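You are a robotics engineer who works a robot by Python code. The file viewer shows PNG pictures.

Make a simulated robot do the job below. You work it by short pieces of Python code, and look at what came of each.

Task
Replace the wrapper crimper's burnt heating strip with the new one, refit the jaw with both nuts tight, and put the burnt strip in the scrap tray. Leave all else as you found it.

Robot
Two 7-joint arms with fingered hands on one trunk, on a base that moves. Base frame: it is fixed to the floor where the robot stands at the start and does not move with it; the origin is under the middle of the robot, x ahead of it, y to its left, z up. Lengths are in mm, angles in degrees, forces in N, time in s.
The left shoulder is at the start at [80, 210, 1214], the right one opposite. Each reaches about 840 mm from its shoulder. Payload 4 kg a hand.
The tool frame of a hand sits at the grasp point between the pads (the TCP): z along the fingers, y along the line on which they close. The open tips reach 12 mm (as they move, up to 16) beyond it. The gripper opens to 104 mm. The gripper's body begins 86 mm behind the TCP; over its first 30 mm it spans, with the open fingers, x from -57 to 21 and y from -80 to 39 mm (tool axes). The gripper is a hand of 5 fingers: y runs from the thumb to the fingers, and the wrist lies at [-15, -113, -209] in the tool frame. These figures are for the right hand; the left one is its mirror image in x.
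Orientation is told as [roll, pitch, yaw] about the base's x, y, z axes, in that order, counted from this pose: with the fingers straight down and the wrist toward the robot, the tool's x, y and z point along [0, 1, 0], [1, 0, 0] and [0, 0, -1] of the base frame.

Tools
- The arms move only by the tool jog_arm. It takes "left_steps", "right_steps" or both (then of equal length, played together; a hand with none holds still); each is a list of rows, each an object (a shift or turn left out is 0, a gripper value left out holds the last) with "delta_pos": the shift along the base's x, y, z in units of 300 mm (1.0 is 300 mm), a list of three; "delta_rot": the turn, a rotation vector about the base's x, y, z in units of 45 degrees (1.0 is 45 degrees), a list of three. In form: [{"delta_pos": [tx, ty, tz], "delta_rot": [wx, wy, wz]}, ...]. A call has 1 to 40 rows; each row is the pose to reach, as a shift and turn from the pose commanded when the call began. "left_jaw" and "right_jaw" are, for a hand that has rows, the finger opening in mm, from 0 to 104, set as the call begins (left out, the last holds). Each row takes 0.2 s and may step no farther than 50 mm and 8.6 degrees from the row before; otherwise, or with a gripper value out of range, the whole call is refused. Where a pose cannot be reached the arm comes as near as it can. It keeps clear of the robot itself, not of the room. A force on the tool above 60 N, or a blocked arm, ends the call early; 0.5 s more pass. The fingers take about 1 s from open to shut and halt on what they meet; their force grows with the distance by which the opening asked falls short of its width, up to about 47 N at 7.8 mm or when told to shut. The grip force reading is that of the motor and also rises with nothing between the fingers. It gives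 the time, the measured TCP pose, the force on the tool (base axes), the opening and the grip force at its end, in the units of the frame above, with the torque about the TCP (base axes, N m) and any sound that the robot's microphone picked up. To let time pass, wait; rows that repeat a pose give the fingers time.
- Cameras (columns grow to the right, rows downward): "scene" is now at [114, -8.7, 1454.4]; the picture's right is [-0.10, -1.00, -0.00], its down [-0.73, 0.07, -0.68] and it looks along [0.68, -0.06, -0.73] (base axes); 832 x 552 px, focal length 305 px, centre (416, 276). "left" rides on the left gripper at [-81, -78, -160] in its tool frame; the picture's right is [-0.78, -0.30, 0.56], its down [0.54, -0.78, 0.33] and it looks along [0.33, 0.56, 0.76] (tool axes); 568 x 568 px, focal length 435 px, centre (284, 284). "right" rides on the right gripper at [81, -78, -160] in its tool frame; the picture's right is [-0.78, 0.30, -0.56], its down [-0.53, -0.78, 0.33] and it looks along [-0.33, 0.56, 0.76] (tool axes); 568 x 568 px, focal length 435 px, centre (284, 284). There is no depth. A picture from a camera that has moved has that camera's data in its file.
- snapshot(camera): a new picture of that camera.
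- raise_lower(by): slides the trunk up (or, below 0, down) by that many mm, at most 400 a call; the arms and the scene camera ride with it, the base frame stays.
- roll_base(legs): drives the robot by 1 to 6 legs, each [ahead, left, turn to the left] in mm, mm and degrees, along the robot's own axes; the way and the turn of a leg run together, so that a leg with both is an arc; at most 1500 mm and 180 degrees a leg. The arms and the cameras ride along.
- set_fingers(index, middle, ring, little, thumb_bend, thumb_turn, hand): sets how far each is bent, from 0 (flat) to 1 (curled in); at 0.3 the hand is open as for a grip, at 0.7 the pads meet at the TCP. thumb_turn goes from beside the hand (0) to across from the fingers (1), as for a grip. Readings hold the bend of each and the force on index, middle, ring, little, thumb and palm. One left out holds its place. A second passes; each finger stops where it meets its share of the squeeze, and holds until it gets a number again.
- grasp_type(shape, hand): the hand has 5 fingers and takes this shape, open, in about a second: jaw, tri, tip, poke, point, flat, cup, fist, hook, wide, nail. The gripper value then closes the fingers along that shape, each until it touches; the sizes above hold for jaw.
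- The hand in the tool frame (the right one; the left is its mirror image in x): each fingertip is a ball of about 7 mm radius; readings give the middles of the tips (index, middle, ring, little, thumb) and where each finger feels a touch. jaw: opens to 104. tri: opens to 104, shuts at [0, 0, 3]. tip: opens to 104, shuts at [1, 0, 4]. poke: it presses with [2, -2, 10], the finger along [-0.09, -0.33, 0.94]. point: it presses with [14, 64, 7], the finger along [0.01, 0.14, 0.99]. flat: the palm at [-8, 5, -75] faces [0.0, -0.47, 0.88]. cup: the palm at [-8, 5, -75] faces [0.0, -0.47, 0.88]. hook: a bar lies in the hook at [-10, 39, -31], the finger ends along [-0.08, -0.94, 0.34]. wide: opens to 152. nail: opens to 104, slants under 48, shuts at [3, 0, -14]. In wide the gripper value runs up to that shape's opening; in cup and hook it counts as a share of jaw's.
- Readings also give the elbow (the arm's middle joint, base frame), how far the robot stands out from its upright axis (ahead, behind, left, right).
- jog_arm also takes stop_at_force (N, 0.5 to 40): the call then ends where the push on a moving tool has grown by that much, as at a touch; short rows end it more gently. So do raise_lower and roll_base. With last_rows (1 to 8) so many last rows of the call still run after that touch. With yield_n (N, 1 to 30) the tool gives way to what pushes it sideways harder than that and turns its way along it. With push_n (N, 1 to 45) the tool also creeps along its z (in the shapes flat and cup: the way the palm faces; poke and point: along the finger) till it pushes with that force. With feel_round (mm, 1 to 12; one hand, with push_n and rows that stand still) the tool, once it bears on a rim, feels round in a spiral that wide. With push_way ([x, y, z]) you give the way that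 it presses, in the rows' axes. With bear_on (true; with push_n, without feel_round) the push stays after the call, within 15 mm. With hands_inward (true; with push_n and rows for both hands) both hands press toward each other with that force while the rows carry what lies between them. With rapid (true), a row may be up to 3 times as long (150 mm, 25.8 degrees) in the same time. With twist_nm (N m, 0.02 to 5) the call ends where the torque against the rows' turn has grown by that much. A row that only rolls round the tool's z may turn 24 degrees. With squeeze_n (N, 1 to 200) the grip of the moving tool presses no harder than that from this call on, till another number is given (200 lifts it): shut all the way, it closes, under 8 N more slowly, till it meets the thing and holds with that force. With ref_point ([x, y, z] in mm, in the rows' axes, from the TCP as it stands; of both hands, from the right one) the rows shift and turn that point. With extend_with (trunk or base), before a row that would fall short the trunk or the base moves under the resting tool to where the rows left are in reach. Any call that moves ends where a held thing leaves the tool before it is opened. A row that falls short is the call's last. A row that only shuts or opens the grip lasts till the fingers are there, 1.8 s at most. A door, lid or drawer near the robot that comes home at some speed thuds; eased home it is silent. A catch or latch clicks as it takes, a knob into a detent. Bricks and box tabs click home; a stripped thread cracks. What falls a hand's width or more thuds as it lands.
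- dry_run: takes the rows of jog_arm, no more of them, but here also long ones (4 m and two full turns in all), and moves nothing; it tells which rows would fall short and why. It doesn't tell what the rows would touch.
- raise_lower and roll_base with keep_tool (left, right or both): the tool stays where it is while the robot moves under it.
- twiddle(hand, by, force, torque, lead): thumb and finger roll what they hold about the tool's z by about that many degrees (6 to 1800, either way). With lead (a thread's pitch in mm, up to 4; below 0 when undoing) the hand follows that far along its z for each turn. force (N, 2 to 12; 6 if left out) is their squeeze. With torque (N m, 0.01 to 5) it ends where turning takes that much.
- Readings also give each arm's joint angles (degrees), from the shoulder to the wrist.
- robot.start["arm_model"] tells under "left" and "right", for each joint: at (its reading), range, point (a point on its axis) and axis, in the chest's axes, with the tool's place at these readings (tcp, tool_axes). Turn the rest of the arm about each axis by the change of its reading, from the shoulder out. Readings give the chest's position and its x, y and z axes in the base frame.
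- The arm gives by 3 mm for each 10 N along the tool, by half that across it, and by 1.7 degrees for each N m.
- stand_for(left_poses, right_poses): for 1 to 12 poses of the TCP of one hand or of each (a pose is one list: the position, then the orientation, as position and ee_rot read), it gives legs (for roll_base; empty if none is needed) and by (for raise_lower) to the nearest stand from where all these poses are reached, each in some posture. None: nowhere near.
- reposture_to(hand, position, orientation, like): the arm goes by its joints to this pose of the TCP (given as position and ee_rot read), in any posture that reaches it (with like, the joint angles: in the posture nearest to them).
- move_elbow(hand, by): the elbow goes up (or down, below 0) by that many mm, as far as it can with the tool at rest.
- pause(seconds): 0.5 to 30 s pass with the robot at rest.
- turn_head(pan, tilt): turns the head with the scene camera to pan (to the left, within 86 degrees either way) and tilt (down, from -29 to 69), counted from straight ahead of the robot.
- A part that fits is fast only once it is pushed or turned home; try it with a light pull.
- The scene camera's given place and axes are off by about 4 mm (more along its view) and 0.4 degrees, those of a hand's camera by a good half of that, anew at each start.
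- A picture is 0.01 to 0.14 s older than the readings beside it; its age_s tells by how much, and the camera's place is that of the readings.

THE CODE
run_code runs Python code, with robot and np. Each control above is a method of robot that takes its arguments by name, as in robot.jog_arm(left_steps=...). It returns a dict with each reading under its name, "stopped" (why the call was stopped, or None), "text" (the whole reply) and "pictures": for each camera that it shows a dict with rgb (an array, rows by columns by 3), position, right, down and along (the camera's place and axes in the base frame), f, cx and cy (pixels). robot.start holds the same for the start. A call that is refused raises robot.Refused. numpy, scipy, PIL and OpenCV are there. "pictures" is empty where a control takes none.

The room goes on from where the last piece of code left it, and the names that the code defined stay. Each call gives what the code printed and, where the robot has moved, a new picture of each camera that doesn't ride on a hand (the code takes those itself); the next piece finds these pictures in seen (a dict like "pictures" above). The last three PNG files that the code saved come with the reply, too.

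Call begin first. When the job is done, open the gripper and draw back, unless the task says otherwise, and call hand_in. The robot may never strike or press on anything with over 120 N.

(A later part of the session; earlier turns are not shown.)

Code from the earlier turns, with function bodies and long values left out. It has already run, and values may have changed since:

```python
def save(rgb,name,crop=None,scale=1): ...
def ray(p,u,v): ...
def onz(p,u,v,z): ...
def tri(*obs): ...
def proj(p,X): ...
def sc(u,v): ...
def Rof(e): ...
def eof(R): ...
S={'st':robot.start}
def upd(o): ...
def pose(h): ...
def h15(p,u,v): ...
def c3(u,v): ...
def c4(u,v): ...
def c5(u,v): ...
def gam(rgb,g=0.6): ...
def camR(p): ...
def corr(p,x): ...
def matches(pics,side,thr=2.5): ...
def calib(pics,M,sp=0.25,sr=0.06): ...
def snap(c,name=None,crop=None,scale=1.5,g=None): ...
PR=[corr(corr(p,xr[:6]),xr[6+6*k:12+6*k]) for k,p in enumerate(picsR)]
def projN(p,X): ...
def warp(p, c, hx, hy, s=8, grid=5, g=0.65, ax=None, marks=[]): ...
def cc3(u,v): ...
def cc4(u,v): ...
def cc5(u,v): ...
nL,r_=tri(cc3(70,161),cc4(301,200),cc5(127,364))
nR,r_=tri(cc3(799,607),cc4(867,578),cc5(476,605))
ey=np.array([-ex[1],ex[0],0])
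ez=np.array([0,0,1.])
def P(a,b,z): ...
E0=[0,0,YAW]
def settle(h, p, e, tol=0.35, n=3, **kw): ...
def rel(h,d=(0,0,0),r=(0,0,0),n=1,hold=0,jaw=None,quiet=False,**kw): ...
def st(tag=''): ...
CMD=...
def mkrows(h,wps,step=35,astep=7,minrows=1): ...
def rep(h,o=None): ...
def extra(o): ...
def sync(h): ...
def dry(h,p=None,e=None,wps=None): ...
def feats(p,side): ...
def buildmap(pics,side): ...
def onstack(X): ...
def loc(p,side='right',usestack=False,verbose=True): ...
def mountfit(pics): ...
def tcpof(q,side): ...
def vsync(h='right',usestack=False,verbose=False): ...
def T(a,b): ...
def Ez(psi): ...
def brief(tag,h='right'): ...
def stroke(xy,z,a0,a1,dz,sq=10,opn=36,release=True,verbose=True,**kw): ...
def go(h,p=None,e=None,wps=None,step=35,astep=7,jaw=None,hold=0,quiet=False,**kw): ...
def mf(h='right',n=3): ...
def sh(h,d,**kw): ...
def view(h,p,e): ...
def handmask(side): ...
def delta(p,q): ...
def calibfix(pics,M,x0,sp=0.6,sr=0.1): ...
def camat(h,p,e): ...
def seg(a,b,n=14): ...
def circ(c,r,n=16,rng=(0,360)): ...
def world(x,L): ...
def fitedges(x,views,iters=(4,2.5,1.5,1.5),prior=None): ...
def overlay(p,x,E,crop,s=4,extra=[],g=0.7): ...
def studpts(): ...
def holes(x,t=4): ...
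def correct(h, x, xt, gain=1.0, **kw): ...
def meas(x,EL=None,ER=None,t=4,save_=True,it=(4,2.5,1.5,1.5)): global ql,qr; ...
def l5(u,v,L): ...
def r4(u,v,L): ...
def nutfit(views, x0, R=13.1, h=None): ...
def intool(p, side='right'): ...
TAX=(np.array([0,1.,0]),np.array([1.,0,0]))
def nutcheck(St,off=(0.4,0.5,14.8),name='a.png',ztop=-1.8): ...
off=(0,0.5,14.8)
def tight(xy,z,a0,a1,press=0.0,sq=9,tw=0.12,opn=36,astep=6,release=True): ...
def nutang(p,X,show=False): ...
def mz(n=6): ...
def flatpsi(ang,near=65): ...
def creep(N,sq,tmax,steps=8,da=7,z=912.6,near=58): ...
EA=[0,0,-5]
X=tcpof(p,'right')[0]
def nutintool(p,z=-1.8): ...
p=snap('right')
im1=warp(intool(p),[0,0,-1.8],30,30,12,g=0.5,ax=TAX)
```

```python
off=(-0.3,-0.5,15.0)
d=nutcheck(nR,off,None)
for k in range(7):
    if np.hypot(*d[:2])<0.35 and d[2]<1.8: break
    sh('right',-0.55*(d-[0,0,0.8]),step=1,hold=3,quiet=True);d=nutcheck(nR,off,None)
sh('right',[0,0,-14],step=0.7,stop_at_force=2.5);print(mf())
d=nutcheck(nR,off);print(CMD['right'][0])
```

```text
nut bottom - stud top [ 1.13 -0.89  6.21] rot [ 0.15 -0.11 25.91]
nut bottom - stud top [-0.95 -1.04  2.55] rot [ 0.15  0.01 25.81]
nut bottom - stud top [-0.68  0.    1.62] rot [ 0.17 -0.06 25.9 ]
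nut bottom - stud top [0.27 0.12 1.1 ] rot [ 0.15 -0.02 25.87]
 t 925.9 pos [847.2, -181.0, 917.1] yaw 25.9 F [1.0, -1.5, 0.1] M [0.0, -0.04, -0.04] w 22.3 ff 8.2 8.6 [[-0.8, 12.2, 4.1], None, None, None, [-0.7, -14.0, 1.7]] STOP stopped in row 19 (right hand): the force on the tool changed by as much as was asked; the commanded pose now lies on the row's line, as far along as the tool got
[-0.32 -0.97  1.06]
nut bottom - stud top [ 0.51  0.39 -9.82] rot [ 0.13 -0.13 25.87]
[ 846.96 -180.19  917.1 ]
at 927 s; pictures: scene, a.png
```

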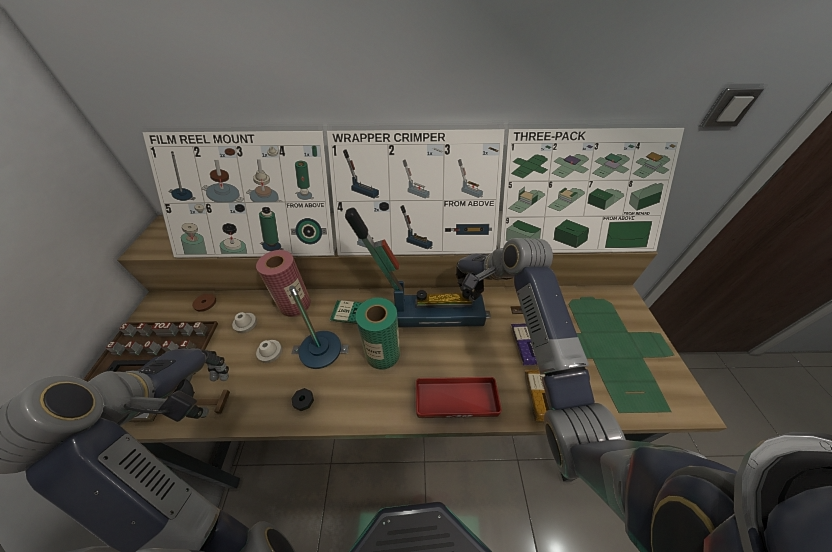

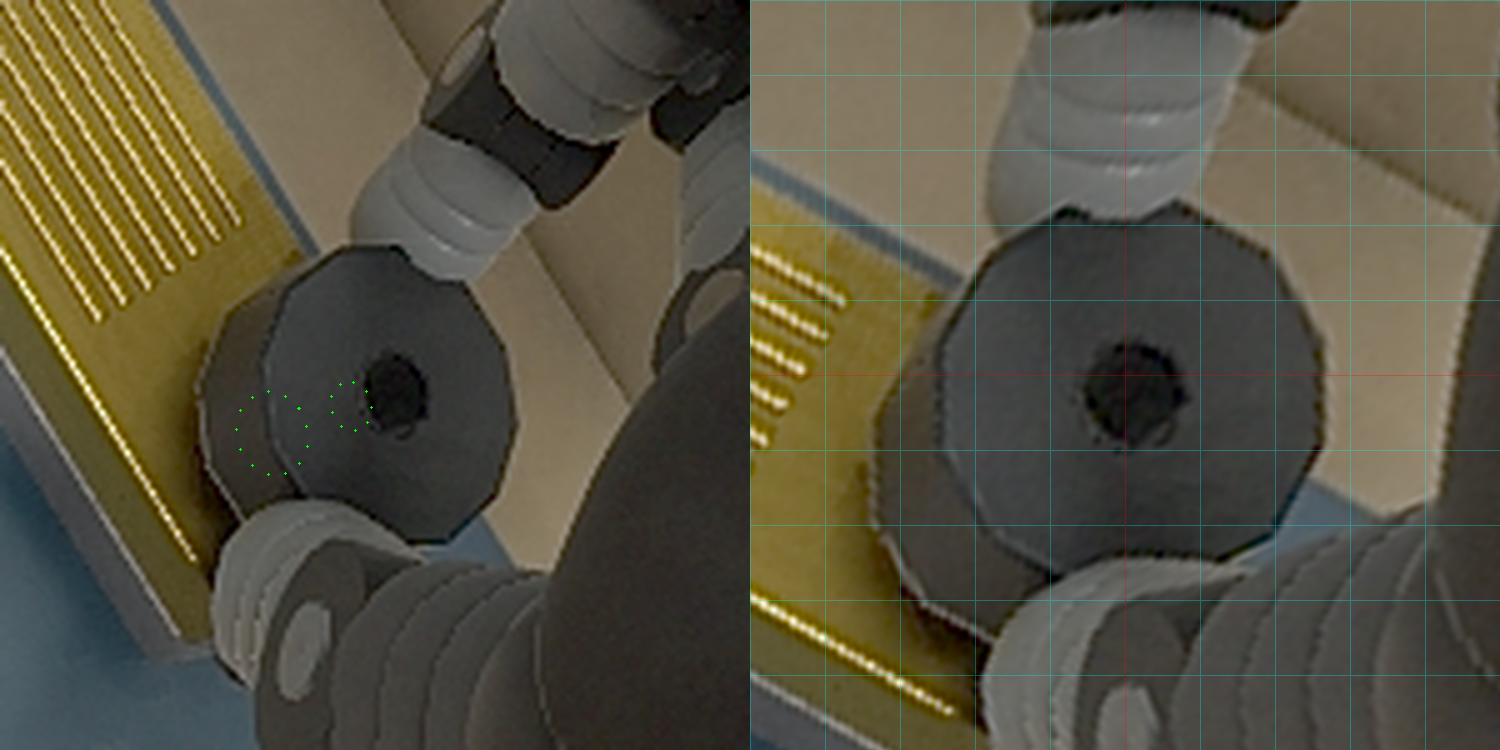

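```python
CMD['right'][0]=np.array([nR[0]+0.4,nR[1]+0.6,917.3])
go('right',[nR[0],nR[1],916.7],None,hold=2);print(S['st']['right_mean force'])
o=go('right',[nR[0],nR[1],916.4],Ez(-25),astep=5,twist_nm=0.12);print(mf())
go('right',jaw=36,hold=2,quiet=True)
zR=916.2;tr=55
for k in range(5):
    o=tight(nR,zR,70,-20,press=0.7);zR-=90/360;tr+=90
    if o['stopped']: break
q=loc(snap('right'));save(np.hstack([warp(q,nR+[0,0,dz],20,20,12,g=0.5) for dz in (2,3,4)]),'a.png');print(tr,CMD['right'][0])
```

```text
t 928.0 pos [847.2, -181.0, 916.9] yaw 25.9 F [1.8, -1.4, 1.3] M [0.01, 0.01, 0.02] w 21.8 ff 8.0 8.5 [[1.1, 12.0, 4.3], None, None, None, [-0.2, -13.8, 3.0]] 
[-0.39, -1.22, 1.66]
 t 930.7 pos [845.5, -182.0, 917.8] yaw -29.3 F [0.4, -1.0, 1.8] M [0.01, -0.06, 0.06] w 20.5 ff 8.7 8.2 [[0.1, 12.4, 3.8], None, None, None, [0.2, -13.1, 2.6]] 
[ 0.48 -1.21  3.35]
 t 941.5 pos [845.6, -181.3, 916.6] yaw -24.3 F [1.5, -2.5, 2.3] M [0.0, -0.03, 0.0] w 18.5 ff 9.6 8.0 [[1.1, 12.4, 4.7], None, None, None, [-0.4, -12.8, 3.2]] 
 t 951.5 pos [845.7, -180.9, 916.5] yaw -24.4 F [2.9, -2.7, 0.7] M [-0.02, -0.03, 0.03] w 23.5 ff 9.4 6.4 [[0.3, 12.8, 4.4], None, None, None, [0.2, -13.0, 1.8]] 
 t 961.5 pos [846.1, -180.6, 915.1] yaw -24.2 F [-0.9, -1.8, -0.2] M [-0.02, -0.02, 0.0] w 19.7 ff 8.5 8.2 [[0.3, 13.7, 4.2], None, None, None, [1.4, -13.2, 2.9]] 
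 t 971.3 pos [847.6, -181.4, 917.4] yaw -24.6 F [2.0, -2.1, 3.5] M [0.03, -0.03, 0.07] w 16.6 ff 11.4 8.7 [[-0.4, 13.0, 5.9], None, None, None, [0.5, -12.8, 2.8]] 
 t 981.5 pos [847.2, -180.4, 915.7] yaw -24.3 F [-0.1, -1.4, 0.6] M [0.0, -0.03, 0.04] w 21.8 ff 9.7 9.2 [[-0.5, 13.8, 3.1], None, None, None, [0.1, -12.5, 2.2]] 
loc n 46 inl 19 low 1 x [ 0.86 -0.08  0.26 -0.    0.1   0.04] tcp [ 846.95 -179.49  914.84] [  0.31  -0.12 -24.2 ]
505 [ 846.69 -181.25  914.95]
at 983 s; pictures: scene, a.png
```

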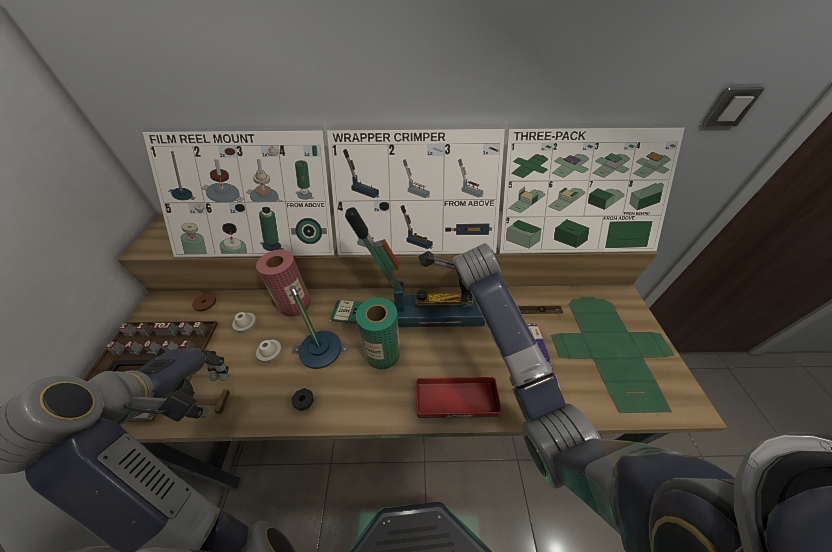

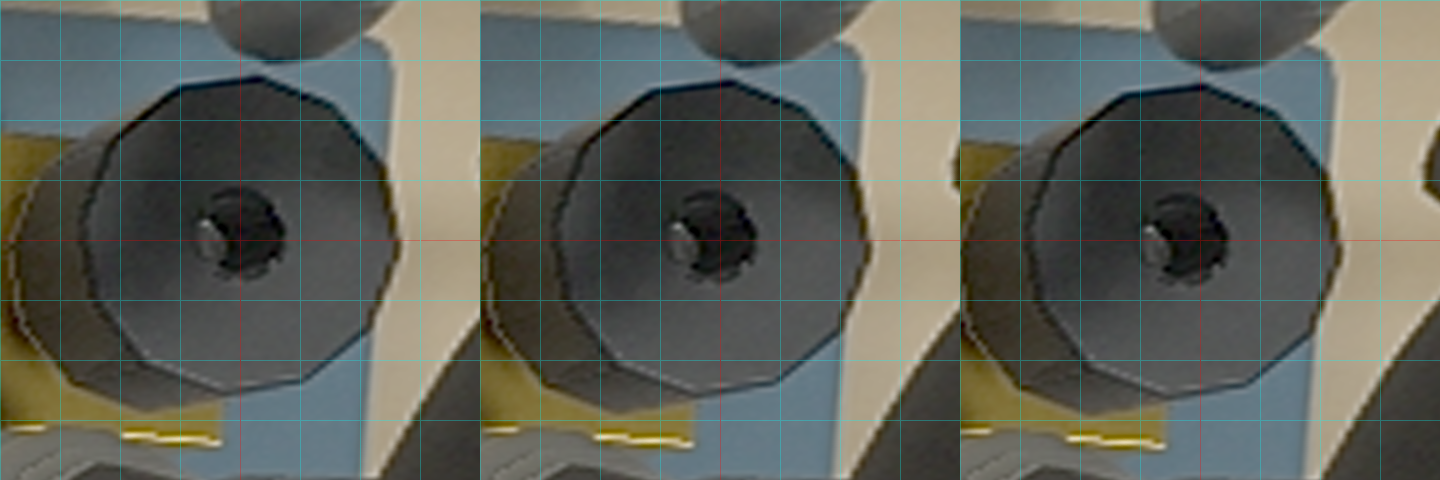

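```python
CMD['right'][0]=CMD['right'][0]+np.array([0.1,0.9,0.3])
for k in range(14):
    o=tight(nR,zR,70,-20,press=0.0,tw=0.11);zR=max(zR-90/360,912.6);tr+=90
    if o['stopped'] or abs(o['right_moment'][2])>0.14 or np.linalg.norm(o['right_force'])>8: break
print(tr,S['st']['right_ee_rot'],mf(),mz())
p=snap('right');save(np.hstack([warp(p,nR+[0,0,dz],20,20,12,g=0.5) for dz in (0,1)]),'a.png')
```

```text
t 991.0 pos [847.3, -181.3, 915.4] yaw -24.5 F [-0.2, -1.5, -0.4] M [0.0, -0.01, 0.0] w 20.6 ff 8.5 8.5 [[0.0, 13.2, 4.4], None, None, None, [0.5, -13.4, 2.6]] 
 t 1000.5 pos [845.3, -182.7, 914.6] yaw -24.2 F [-1.3, -1.6, -1.1] M [-0.02, 0.01, 0.01] w 22.4 ff 8.3 8.4 [[-0.6, 12.1, 3.5], None, None, None, [1.1, -13.9, 3.4]] 
 t 1009.5 pos [847.6, -182.4, 914.5] yaw -24.6 F [-0.2, -2.1, 0.0] M [0.01, -0.01, 0.02] w 24.0 ff 8.3 7.7 [[-0.4, 12.0, 3.9], None, None, None, [0.6, -13.4, 2.9]] 
 t 1019.0 pos [846.3, -181.4, 915.4] yaw -24.2 F [-0.6, -1.6, -0.1] M [-0.03, 0.01, 0.0] w 22.3 ff 8.5 9.0 [[-0.4, 13.3, 4.3], None, None, None, [1.4, -12.8, 3.4]] 
 t 1028.3 pos [845.6, -181.8, 915.0] yaw -24.5 F [0.7, -3.3, -1.0] M [-0.02, -0.04, -0.01] w 21.0 ff 9.5 8.2 [[-0.5, 13.2, 3.3], None, None, None, [-0.5, -13.4, 2.0]] 
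 t 1037.0 pos [846.7, -182.0, 913.2] yaw -24.3 F [-0.7, -1.4, 0.7] M [-0.01, -0.02, -0.01] w 20.6 ff 8.5 8.6 [[0.1, 11.6, 3.9], None, None, None, [-0.2, -14.3, 3.8]] 
 t 1046.6 pos [847.0, -181.6, 914.5] yaw -24.2 F [-3.2, -1.2, 1.2] M [-0.01, 0.03, 0.02] w 21.3 ff 7.1 9.4 [[-0.2, 11.7, 3.8], None, None, None, [0.7, -13.4, 3.0]] 
 t 1055.7 pos [846.0, -182.1, 913.4] yaw -24.4 F [-0.9, 0.4, -1.2] M [0.0, 0.03, 0.0] w 19.6 ff 9.0 8.8 [[0.7, 12.0, 3.8], None, None, None, [-0.6, -14.4, 3.0]] 
 t 1065.2 pos [846.7, -181.0, 914.7] yaw -24.0 F [1.2, -0.9, -0.4] M [-0.06, -0.03, 0.03] w 20.7 ff 8.7 7.2 [[0.7, 11.7, 4.2], None, None, None, [-0.2, -13.7, 3.0]] 
 t 1075.0 pos [846.4, -181.8, 913.4] yaw -24.4 F [0.0, -0.3, 0.2] M [-0.04, -0.03, 0.06] w 21.4 ff 8.5 8.9 [[-0.6, 12.6, 4.1], None, None, None, [0.3, -12.5, 2.8]] 
 t 1085.7 pos [847.7, -180.1, 913.9] yaw -24.0 F [2.6, 0.3, 0.9] M [0.0, -0.02, 0.13] w 22.7 ff 9.3 7.5 [[0.2, 11.8, 4.1], None, None, None, [-0.2, -14.1, 1.8]] 
 t 1094.2 pos [845.7, -181.9, 912.5] yaw 31.4 F [0.2, 0.2, 0.4] M [0.04, 0.0, 0.11] w 20.9 ff 9.6 9.9 [[0.2, 12.4, 4.3], None, None, None, [-1.2, -13.2, 2.6]] STOP stopped in row 7 (right hand): the torque grew by the amount asked; the commanded pose is now the measured one
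1585 [0.4, -0.2, 31.4] [ 0.16 -1.4   0.23] 0.13
at 1097 s; pictures: scene, a.png
```

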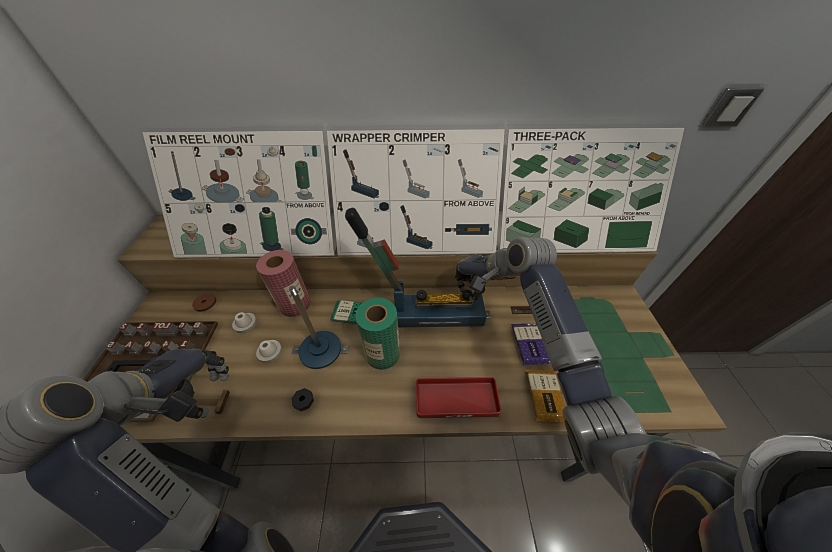

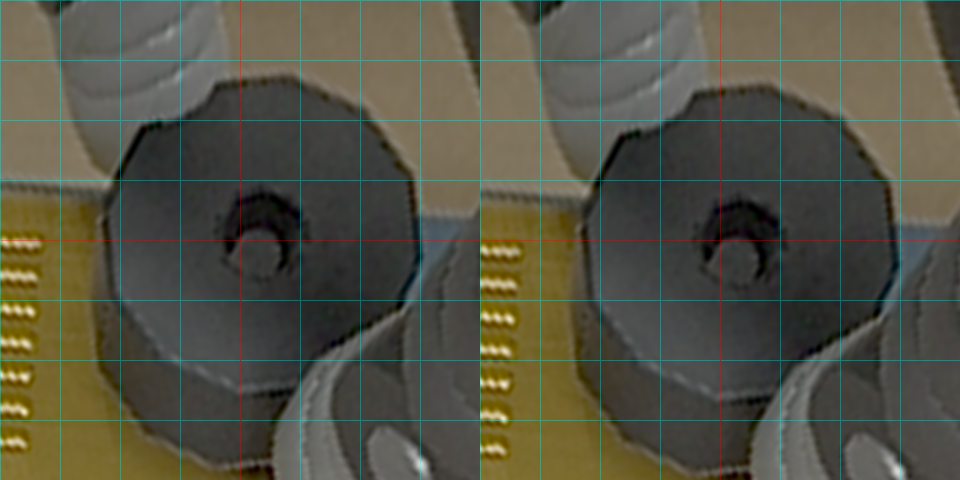

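```python
go('right',jaw=38,hold=3,quiet=True)
go('right',[nR[0],nR[1],955],Ez(20),step=8,hold=1)
o=upd(robot.grasp_type(shape='tri',hand='right'))
go('right',jaw=40,hold=4,quiet=True)
def resync(g=0.8):
    q=loc(snap('right'),verbose=False);e=q['tcpv'][0]-CMD['right'][0];print('cmd err',e);CMD['right'][0]=CMD['right'][0]+g*e;return q
def at(N,psi,z=912.6,y0=1.0):
    R=Rof(Ez(psi));p=np.array([N[0],N[1],z])-y0*R[:,1];return p,R
q=resync()
go('right',*at(nR,35,925),step=8,hold=2,quiet=True);q=resync(0.5)
go('right',*at(nR,35),step=4,hold=2,stop_at_force=4);q=resync(0.5)
a=nutang(q,nR);print(a)
save(gam(q['rgb'],0.6),'a.png',(130,230,420,520),3)
go('right',*at(nR,35),hold=1,quiet=True)
go('right',jaw=0,squeeze_n=16,hold=4);print(S['st']['right_finger forces'],mf())
p=snap('right','b.png',(130,230,420,520),3,g=0.6)
```

```text
t 1100.3 pos [847.4, -181.2, 957.1] yaw 15.5 F [-0.3, 0.2, -0.4] M [-0.01, 0.0, 0.02] w 37.3 ff 0.0 0.0 None 
cmd err [ 0.36 -0.04  0.53]
cmd err [ 0.24 -0.32  1.82]
 t 1106.2 pos [845.1, -181.4, 912.5] yaw 30.6 F [0.1, 0.5, -0.2] M [0.0, -0.02, -0.04] w 40.8 ff 0.0 0.1 None 
cmd err [-0.55  0.11  0.21]
(np.float64(20.888183725276093), array([-0.31, -0.17]), np.float64(13.466704070089742), 135)
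 t 1109.0 pos [845.0, -180.3, 912.6] yaw 30.6 F [-0.3, -0.2, -0.5] M [-0.01, -0.01, 0.01] w 21.0 ff 4.2 9.7 [[6.2, 11.8, 3.7], [-6.9, 11.9, 4.0], None, None, [-1.0, -12.6, 3.1]] 
[4.2, 5.2, 0.0, 0.0, 9.7, 0.0] [-0.58  0.09 -0.21]
at 1110 s; pictures: scene, a.png, b.png
```

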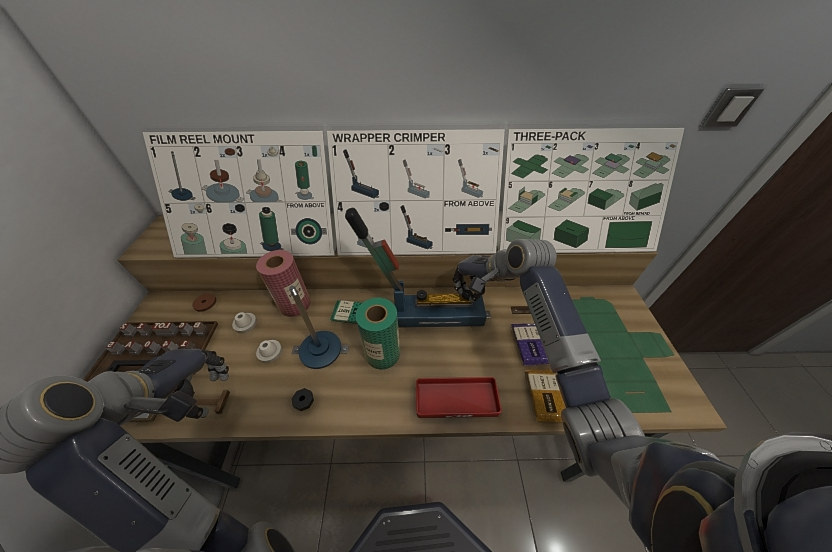

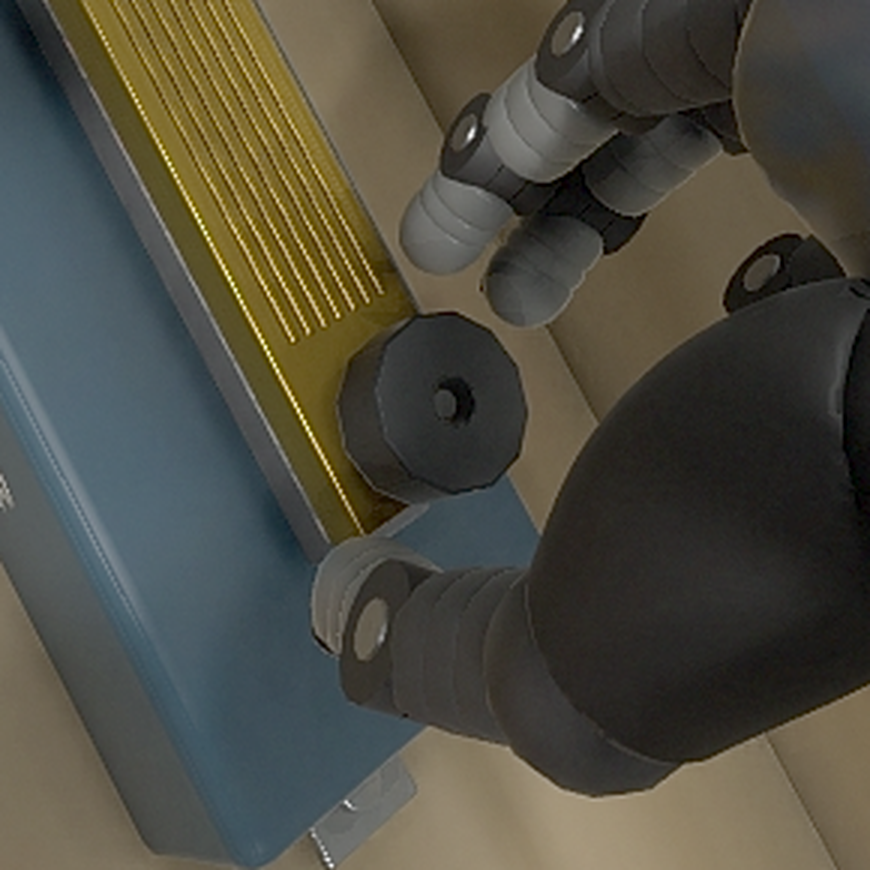

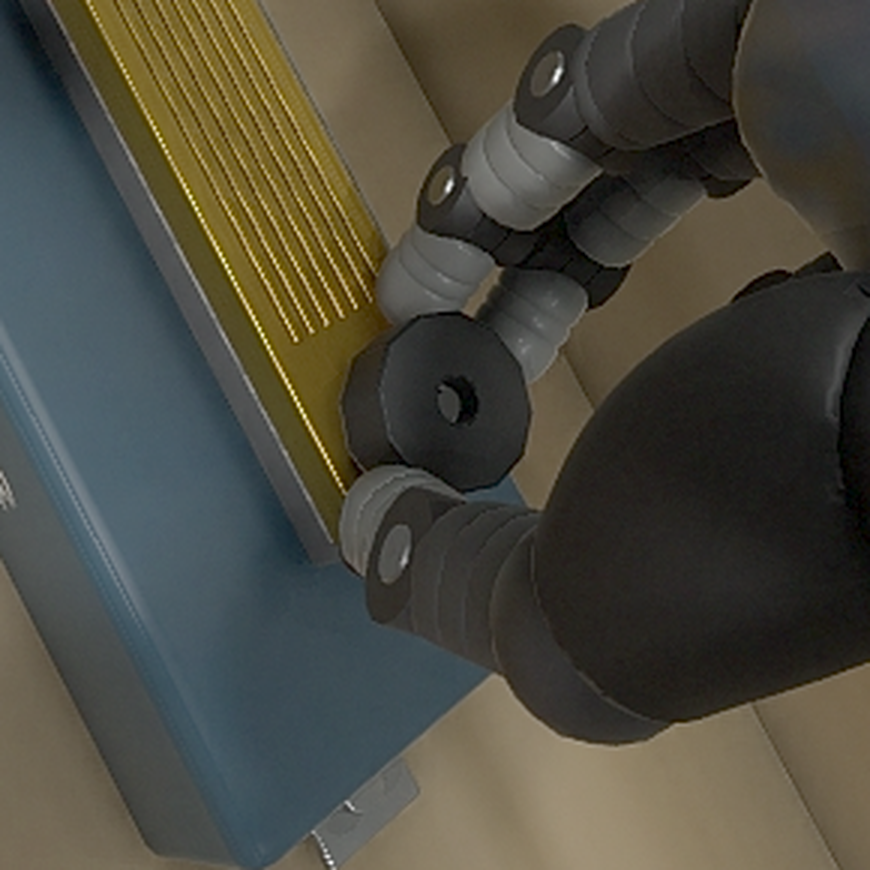

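```python
def creep3(N,psi,tmax,steps=8,da=6,pmin=-25):
    last=nutang(snap('right'),N)[0];tot=0
    for k in range(steps):
        if psi-da<pmin: break
        psi-=da
        o=go('right',*at(N,psi),astep=3,quiet=True,hold=1);ex_=[l for l in o['text'].split('\n') if l.split(':')[0] not in robot.start and not l.startswith(('left','right'))]
        m=mz();a=nutang(snap('right'),N)[0];d=(last-a+15)%30-15;last=a;tot+=d
        ff=S['st']['right_finger forces'];F=S['st']['right_force']
        print(round(psi,1),'Mz',round(m,3),'nut moved',round(d,1),'total',round(tot,1),'ang',round(a,1),ff[0],ff[1],ff[4],F,ex_)
        if m>tmax or np.linalg.norm(F)>7 or ff[4]<2: break
    return psi
psi=creep3(nR,35,0.245,steps=10)
```

```text
29 Mz 0.138 nut moved 2.0 total 2.0 ang 19.5 7.8 6.9 14.6 [-1.8, 1.9, 0.8] []
23 Mz 0.155 nut moved 4.9 total 6.9 ang 14.6 7.3 7.9 14.4 [-0.9, 0.4, 0.2] []
17 Mz 0.175 nut moved 5.9 total 12.8 ang 8.7 9.3 8.0 15.1 [0.3, 2.9, -0.3] []
11 Mz 0.1 nut moved 1.6 total 14.4 ang 7.1 7.0 9.6 14.7 [-0.4, 5.0, -0.2] []
5 Mz 0.12 nut moved 0.0 total 14.4 ang 7.1 7.0 9.7 13.0 [0.1, 4.5, -0.4] []
-1 Mz 0.142 nut moved 0.0 total 14.4 ang 7.1 7.6 7.3 14.1 [-0.1, 2.3, -0.1] []
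-7 Mz 0.188 nut moved 2.0 total 16.5 ang 5.0 7.9 8.0 14.0 [0.2, 2.0, 0.5] []
-13 Mz 0.163 nut moved 6.6 total 23.1 ang 28.4 7.3 7.7 14.3 [-0.2, 3.3, -0.6] []
-19 Mz 0.178 nut moved -0.0 total 23.0 ang 28.5 8.5 9.7 15.5 [0.8, 0.8, -1.0] []
-25 Mz 0.128 nut moved 6.0 total 29.1 ang 22.5 4.9 10.7 14.2 [5.5, 5.8, 0.0] []
at 1138 s; pictures: scene
```

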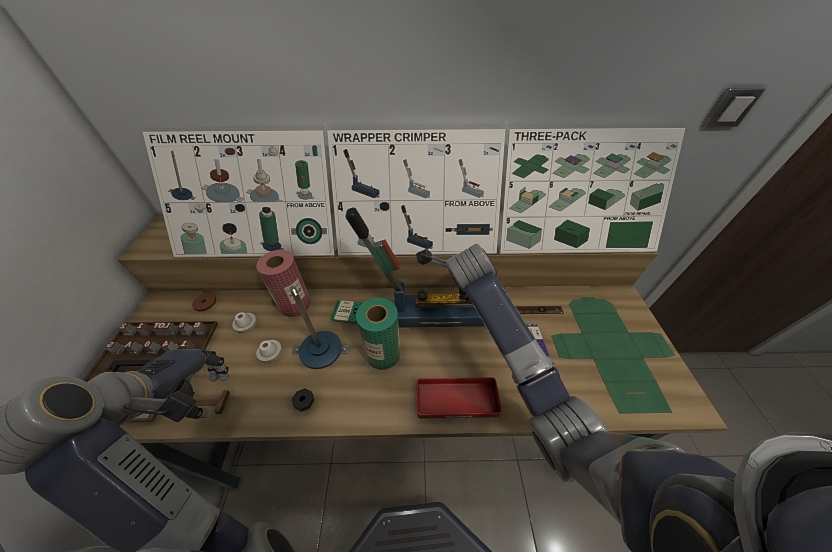

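```python
def final(N,psi0,sq,tw,span=36):
    go('right',jaw=38,hold=3,quiet=True)
    go('right',*at(N,psi0+8,914),astep=8,hold=1,quiet=True)
    go('right',*at(N,psi0),astep=8,hold=2,quiet=True)
    q=resync(0.6);a0=nutang(q,N)[0]
    go('right',*at(N,psi0),hold=1,quiet=True)
    go('right',jaw=0,squeeze_n=sq,hold=8);ff=S['st']['right_finger forces'];F=S['st']['right_mean force'];print(ff,F)
    if np.linalg.norm(F)<6 and ff[4]>5 and min(ff[:2])>2:
        psi=psi0;last=a0;tot=0
        for k in range(int(span/6)):
            psi-=6
            o=go('right',*at(N,psi),astep=2,quiet=True,hold=1);m=[o['right_moment'][2]]+[upd(robot.pause(seconds=0.5))['right_moment'][2] for i in range(2)]
            ex_=[l for l in o['text'].split('\n') if l.split(':')[0] not in robot.start and not l.startswith(('left','right'))]
            a=nutang(snap('right'),N)[0];d=(last-a+15)%30-15;last=a;tot+=d;ff=S['st']['right_finger forces'];F=S['st']['right_force']
            print(psi,'Mz',m,'moved',round(d,1),'tot',round(tot,1),ff[0],ff[1],ff[4],F,ex_)
            if np.mean(m)>tw or np.linalg.norm(F)>8 or ff[4]<2 or tot>20: break
    go('right',jaw=38,hold=3,quiet=True)
    print('angle',round(a0,1),'->',round(nutang(snap('right'),N)[0],1))
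final(nR,41,24,0.245)
```

```text
cmd err [ 0.41 -1.58 -0.06]
 t 1146.8 pos [845.2, -181.3, 911.4] yaw 36.8 F [1.5, 1.7, -0.6] M [0.02, -0.08, -0.01] w 16.5 ff 9.0 15.8 [[7.2, 11.4, 3.7], [-7.5, 11.9, 4.8], None, None, [0.5, -12.7, 2.9]] 
[9.0, 8.5, 0.0, 0.1, 15.8, 0.0] [0.53, 0.38, 0.1]
35 Mz [0.03, 0.04, 0.1] moved -0.2 tot -0.2 12.0 12.3 22.9 [2.1, -0.5, 0.5] []
29 Mz [0.2, 0.2, 0.2] moved 1.6 tot 1.5 14.6 10.6 24.8 [-1.2, -1.5, -2.9] []
23 Mz [0.02, 0.13, 0.09] moved 10.3 tot 11.8 0.0 9.8 0.1 [8.1, 4.0, -0.1] ['stopped in row 4 (right hand): the held thing left the tool; the commanded pose is now the measured one']
angle 22.9 -> 10.9
at 1156 s; pictures: scene
```

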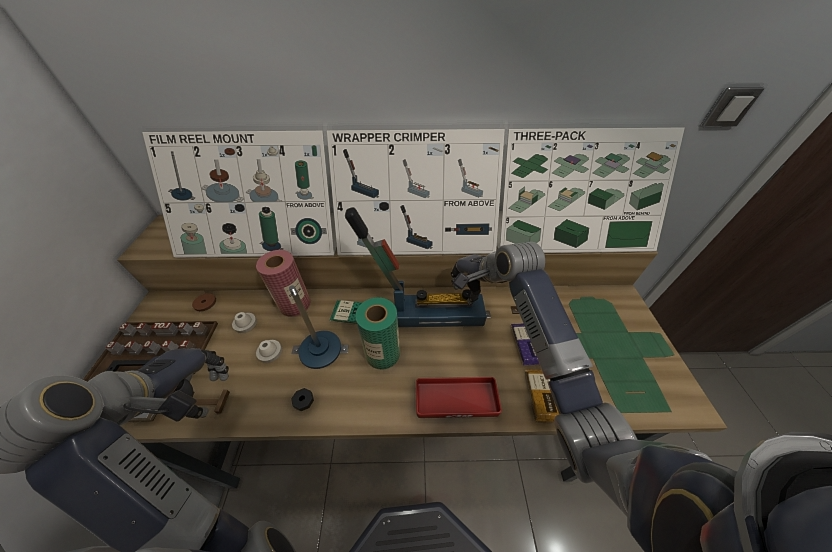

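```python
p=snap('right','a.png',(130,230,420,520),3,g=0.6)
q=vsync(verbose=True)
go('right',CMD['right'][0]+[0,0,35],None,step=7,stop_at_force=6,hold=1)
go('right',*at(nL,25,948),step=20,hold=2);q=resync(0.9)
go('right',*at(nL,25,925),step=8,hold=2,stop_at_force=5);q=resync(0.6)
go('right',*at(nL,25),step=4,hold=2,stop_at_force=4);q=resync(0.5)
print(nutang(q,nL))
save(gam(q['rgb'],0.6),'b.png',(130,230,420,520),3)
```

```text
loc n 193 inl 85 low 7 x [-1.25 -0.01  0.92  0.07 -0.09 -0.11] tcp [ 850.61 -175.1   913.52] [ 0.58 -0.81 19.26]
 t 1157.7 pos [848.3, -176.3, 947.4] yaw 19.2 F [-0.2, 0.2, 0.4] M [-0.03, 0.03, 0.01] w 38.6 ff 0.0 0.0 None 
 t 1159.4 pos [850.2, -67.6, 945.7] yaw 20.7 F [0.1, 0.4, 0.2] M [0.02, -0.01, 0.04] w 38.6 ff 0.0 0.0 None 
cmd err [-3.63 -1.31 -1.05]
 t 1161.1 pos [855.0, -65.6, 923.5] yaw 20.7 F [-0.3, -1.0, 0.8] M [-0.02, 0.01, 0.01] w 38.6 ff 0.0 0.0 None 
cmd err [ 2.06  0.15 -1.46]
 t 1162.3 pos [852.9, -65.9, 911.9] yaw 20.7 F [-0.4, -0.3, -0.2] M [-0.02, -0.02, 0.02] w 38.6 ff 0.1 0.0 None 
cmd err [-0.66  0.66  0.65]
(np.float64(5.236216887120541), array([0.02, 0.19]), np.float64(13.523815168767209), 141)
at 1162 s; pictures: scene, a.png, b.png
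```

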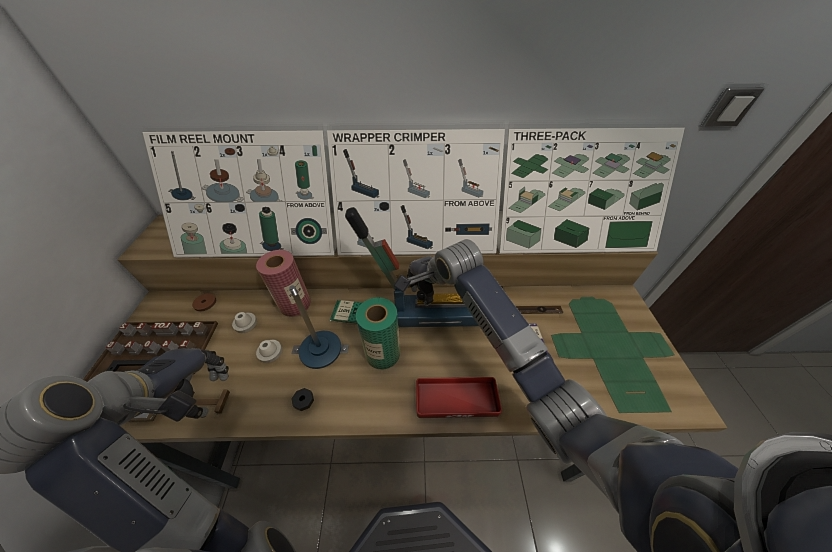

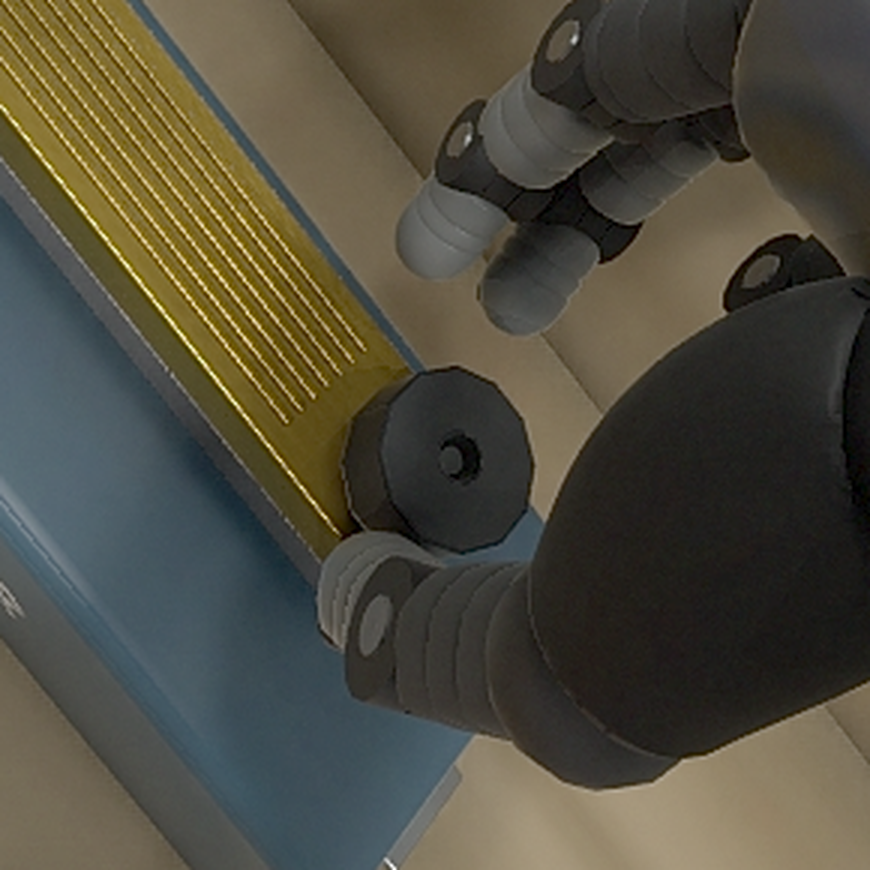

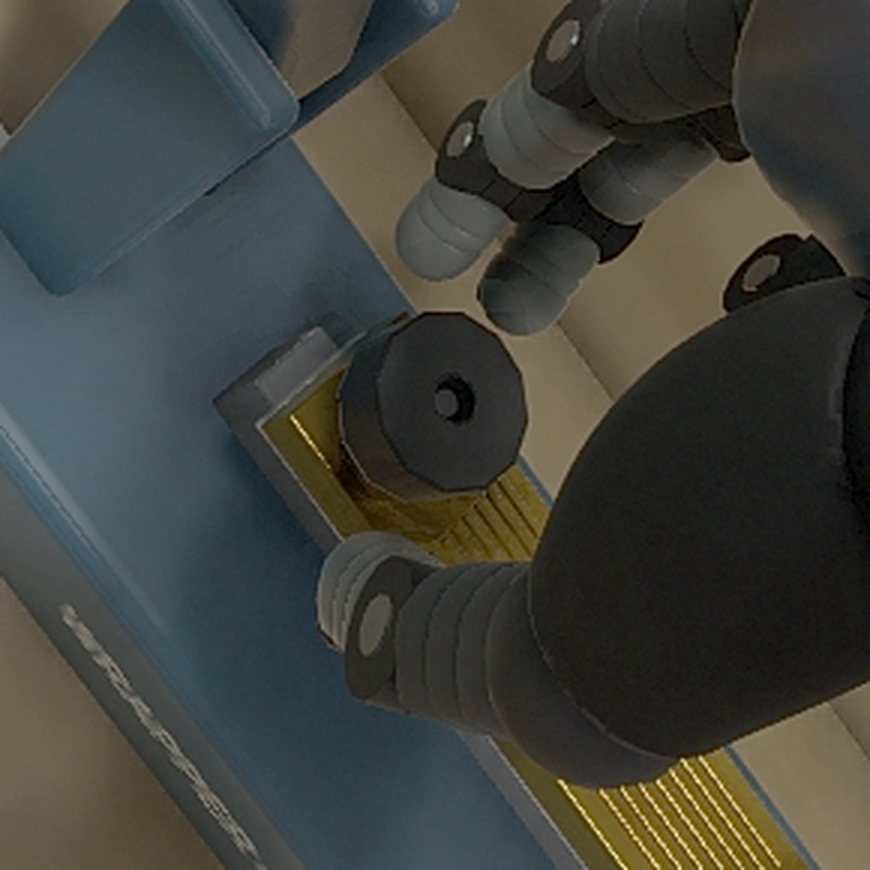

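```python
def lastturn(N,psi0,sq=18,span=20,tw=0.25):
    go('right',*at(N,psi0),hold=1,quiet=True)
    a0=nutang(snap('right'),N)[0]
    go('right',jaw=0,squeeze_n=sq,hold=8);ff=S['st']['right_finger forces'];F=S['st']['right_mean force'];print(ff,F)
    if np.linalg.norm(F)<6 and ff[4]>5 and min(ff[:2])>2:
        o=go('right',*at(N,psi0-span),astep=3,twist_nm=tw);print(o['right_finger forces']);extra(o)
    go('right',jaw=38,hold=3,quiet=True)
    a1=nutang(snap('right'),N)[0];print('angle',round(a0,1),'->',round(a1,1),'turned',round((a0-a1+5)%30-5,1))
lastturn(nL,25)
p=snap('right','a.png',(130,230,420,520),3,g=0.6)
```

```text
t 1166.1 pos [853.2, -67.1, 912.8] yaw 20.7 F [2.4, 0.3, -0.9] M [0.01, -0.08, -0.06] w 16.9 ff 9.1 16.7 [[6.9, 12.0, 4.3], [-6.8, 11.6, 4.3], None, None, [-0.6, -12.5, 2.9]] 
[9.1, 9.5, 0.0, 0.1, 16.7, 0.0] [1.7, 0.56, 0.18]
 t 1168.2 pos [854.7, -65.0, 912.9] yaw 0.9 F [0.8, 2.7, -0.9] M [0.07, -0.05, 0.22] w 15.7 ff 11.5 18.8 [[6.8, 11.3, 3.6], [-8.1, 11.7, 4.1], None, None, [-2.2, -12.9, 2.5]] 
[11.5, 9.0, 0.1, 0.0, 18.8, 0.0]
   >> right_touch: [[6.8, 11.3, 3.6], [-8.1, 11.7, 4.1], -, -, [-2.2, -12.9, 2.5]]
   >> right joints allow a turn about the tool's z of: [90.0, -110.0]
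angle 5.1 -> 28.9 turned 6.2
at 1170 s; pictures: scene, a.png
```

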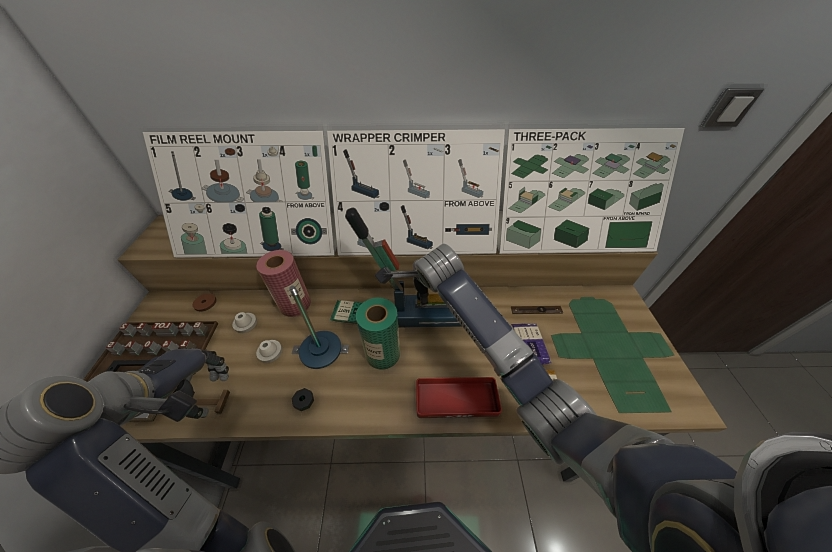

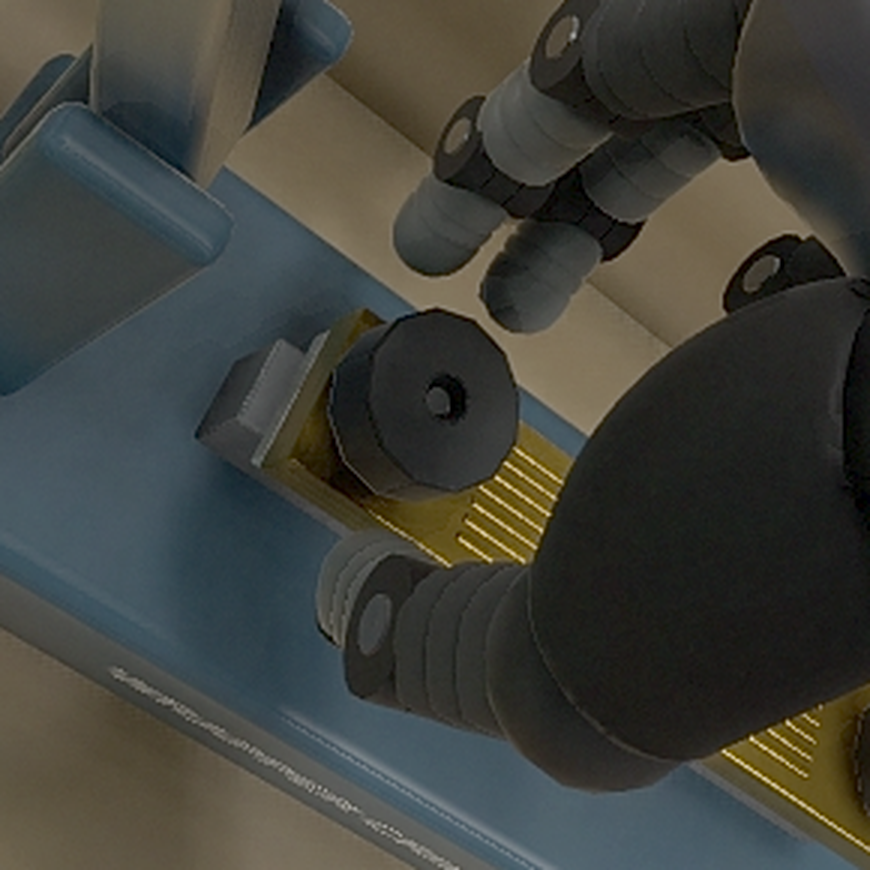

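```python
def approach(N,psi):
    go('right',*at(N,psi),astep=8,step=5,hold=2,quiet=True,stop_at_force=5);q=resync(0.5);return nutang(q,N)[0]
psi=flatpsi(28.9,30);print(psi)
approach(nL,psi);lastturn(nL,psi,sq=20,span=22,tw=0.26)
sh('right',[0,0,35],step=8,quiet=True)
psi=flatpsi(10.9,30);print(psi)
go('right',*at(nR,psi,945),step=20,hold=2,quiet=True);resync(0.6)
approach(nR,psi);lastturn(nR,psi,sq=20,span=22,tw=0.26)
```

```text
18.1
cmd err [2.07 0.17 0.25]
 t 1174.5 pos [855.0, -66.0, 912.5] yaw 13.5 F [1.7, 1.7, 0.1] M [0.02, -0.02, -0.03] w 18.9 ff 10.7 16.3 [[7.2, 11.7, 4.5], [-7.9, 12.2, 2.9], None, None, [0.6, -12.5, 2.2]] 
[10.7, 8.6, 0.1, 0.0, 16.3, 0.0] [1.38, 0.59, 0.19]
 t 1177.3 pos [854.9, -65.7, 912.8] yaw -8.2 F [1.8, 2.6, -0.2] M [0.01, -0.05, 0.21] w 17.1 ff 17.2 19.4 [[7.2, 12.0, 4.3], [-7.2, 12.1, 4.1], None, None, [-1.1, -12.8, 1.9]] 
[17.2, 8.5, 0.0, 0.0, 19.4, 0.0]
   >> right_touch: [[7.2, 12.0, 4.3], [-7.2, 12.1, 4.1], -, -, [-1.1, -12.8, 1.9]]
   >> right joints allow a turn about the tool's z of: [90.0, -120.0]
angle 29.0 -> 22.4 turned 6.6
30.099999999999998
cmd err [ 1.31 -2.12  1.07]
cmd err [ 0.34 -0.25 -0.94]
 t 1187.4 pos [844.6, -182.1, 913.1] yaw 25.8 F [0.4, -0.2, -0.5] M [0.02, -0.03, -0.01] w 19.4 ff 7.5 12.2 [[5.4, 11.9, 4.6], [-5.4, 13.6, 4.1], None, None, [0.1, -12.2, 1.8]] 
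[7.5, 6.7, 0.0, 0.1, 12.2, 0.1] [0.49, 0.33, 0.09]
 t 1190.3 pos [847.6, -176.8, 909.8] yaw 4.4 F [7.9, 6.8, 0.5] M [0.01, -0.01, 0.07] w 16.1 ff 6.3 8.2 [[3.5, 8.1, 2.8], [-8.9, 11.1, 3.4], None, None, [7.9, -1.8, 3.0]] 
[6.3, 8.7, 0.1, 0.0, 8.2, 0.0]
   >> right_touch: [[3.5, 8.1, 2.8], [-8.9, 11.1, 3.4], -, -, [7.9, -1.8, 3.0]]
   >> right joints allow a turn about the tool's z of: [130.0, -110.0]
angle 11.0 -> 6.5 turned 4.5
at 1192 s; pictures: scene
```

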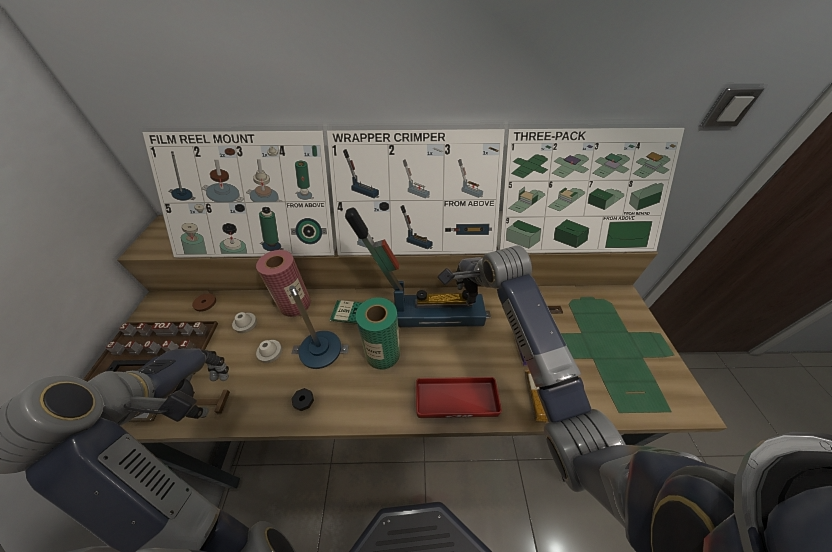

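```python
sh('right',[0,0,40],step=8,stop_at_force=6)
go('right',wps=[([800,-190,960],[0,-15,0]),([770,-190,940],[0,-32,0])],step=20,hold=3)
qf=resync(0.8)
save(np.vstack([warp(PR[10],P(-14,0,895),32,80,8,ax=(ez,ey),g=0.5),warp(qf,P(-14,0,895),32,80,8,ax=(ez,ey),g=0.5)]),'a.png')
print(nutang(qf,nL),nutang(qf,nR))
go('right',wps=[([790,-300,960],[0,-10,0]),([835,-385,900],E0)],step=25,hold=2)
pb2=snap('right','b.png',g=0.7)
```

```text
t 1194.5 pos [843.3, -181.3, 954.4] yaw 3.7 F [0.4, -0.9, 0.4] M [-0.01, 0.01, 0.0] w 38.6 ff 0.0 0.0 None 
 t 1196.3 pos [767.5, -188.9, 940.6] yaw -0.6 F [-0.3, 0.5, 0.3] M [-0.02, 0.0, 0.01] w 38.6 ff 0.0 0.0 None 
cmd err [-1.43  0.77 -0.05]
(np.float64(22.16695403362393), array([-1.13, -0.15]), np.float64(13.412287902582596), 98) (np.float64(1.4268918469551863), array([-2.16,  0.61]), np.float64(13.489235574809776), 82)
 t 1199.7 pos [835.4, -385.8, 899.2] yaw -4.6 F [1.5, 0.5, 0.9] M [-0.03, 0.05, 0.01] w 38.6 ff 0.0 0.0 None
at 1200 s; pictures: scene, a.png, b.png
```

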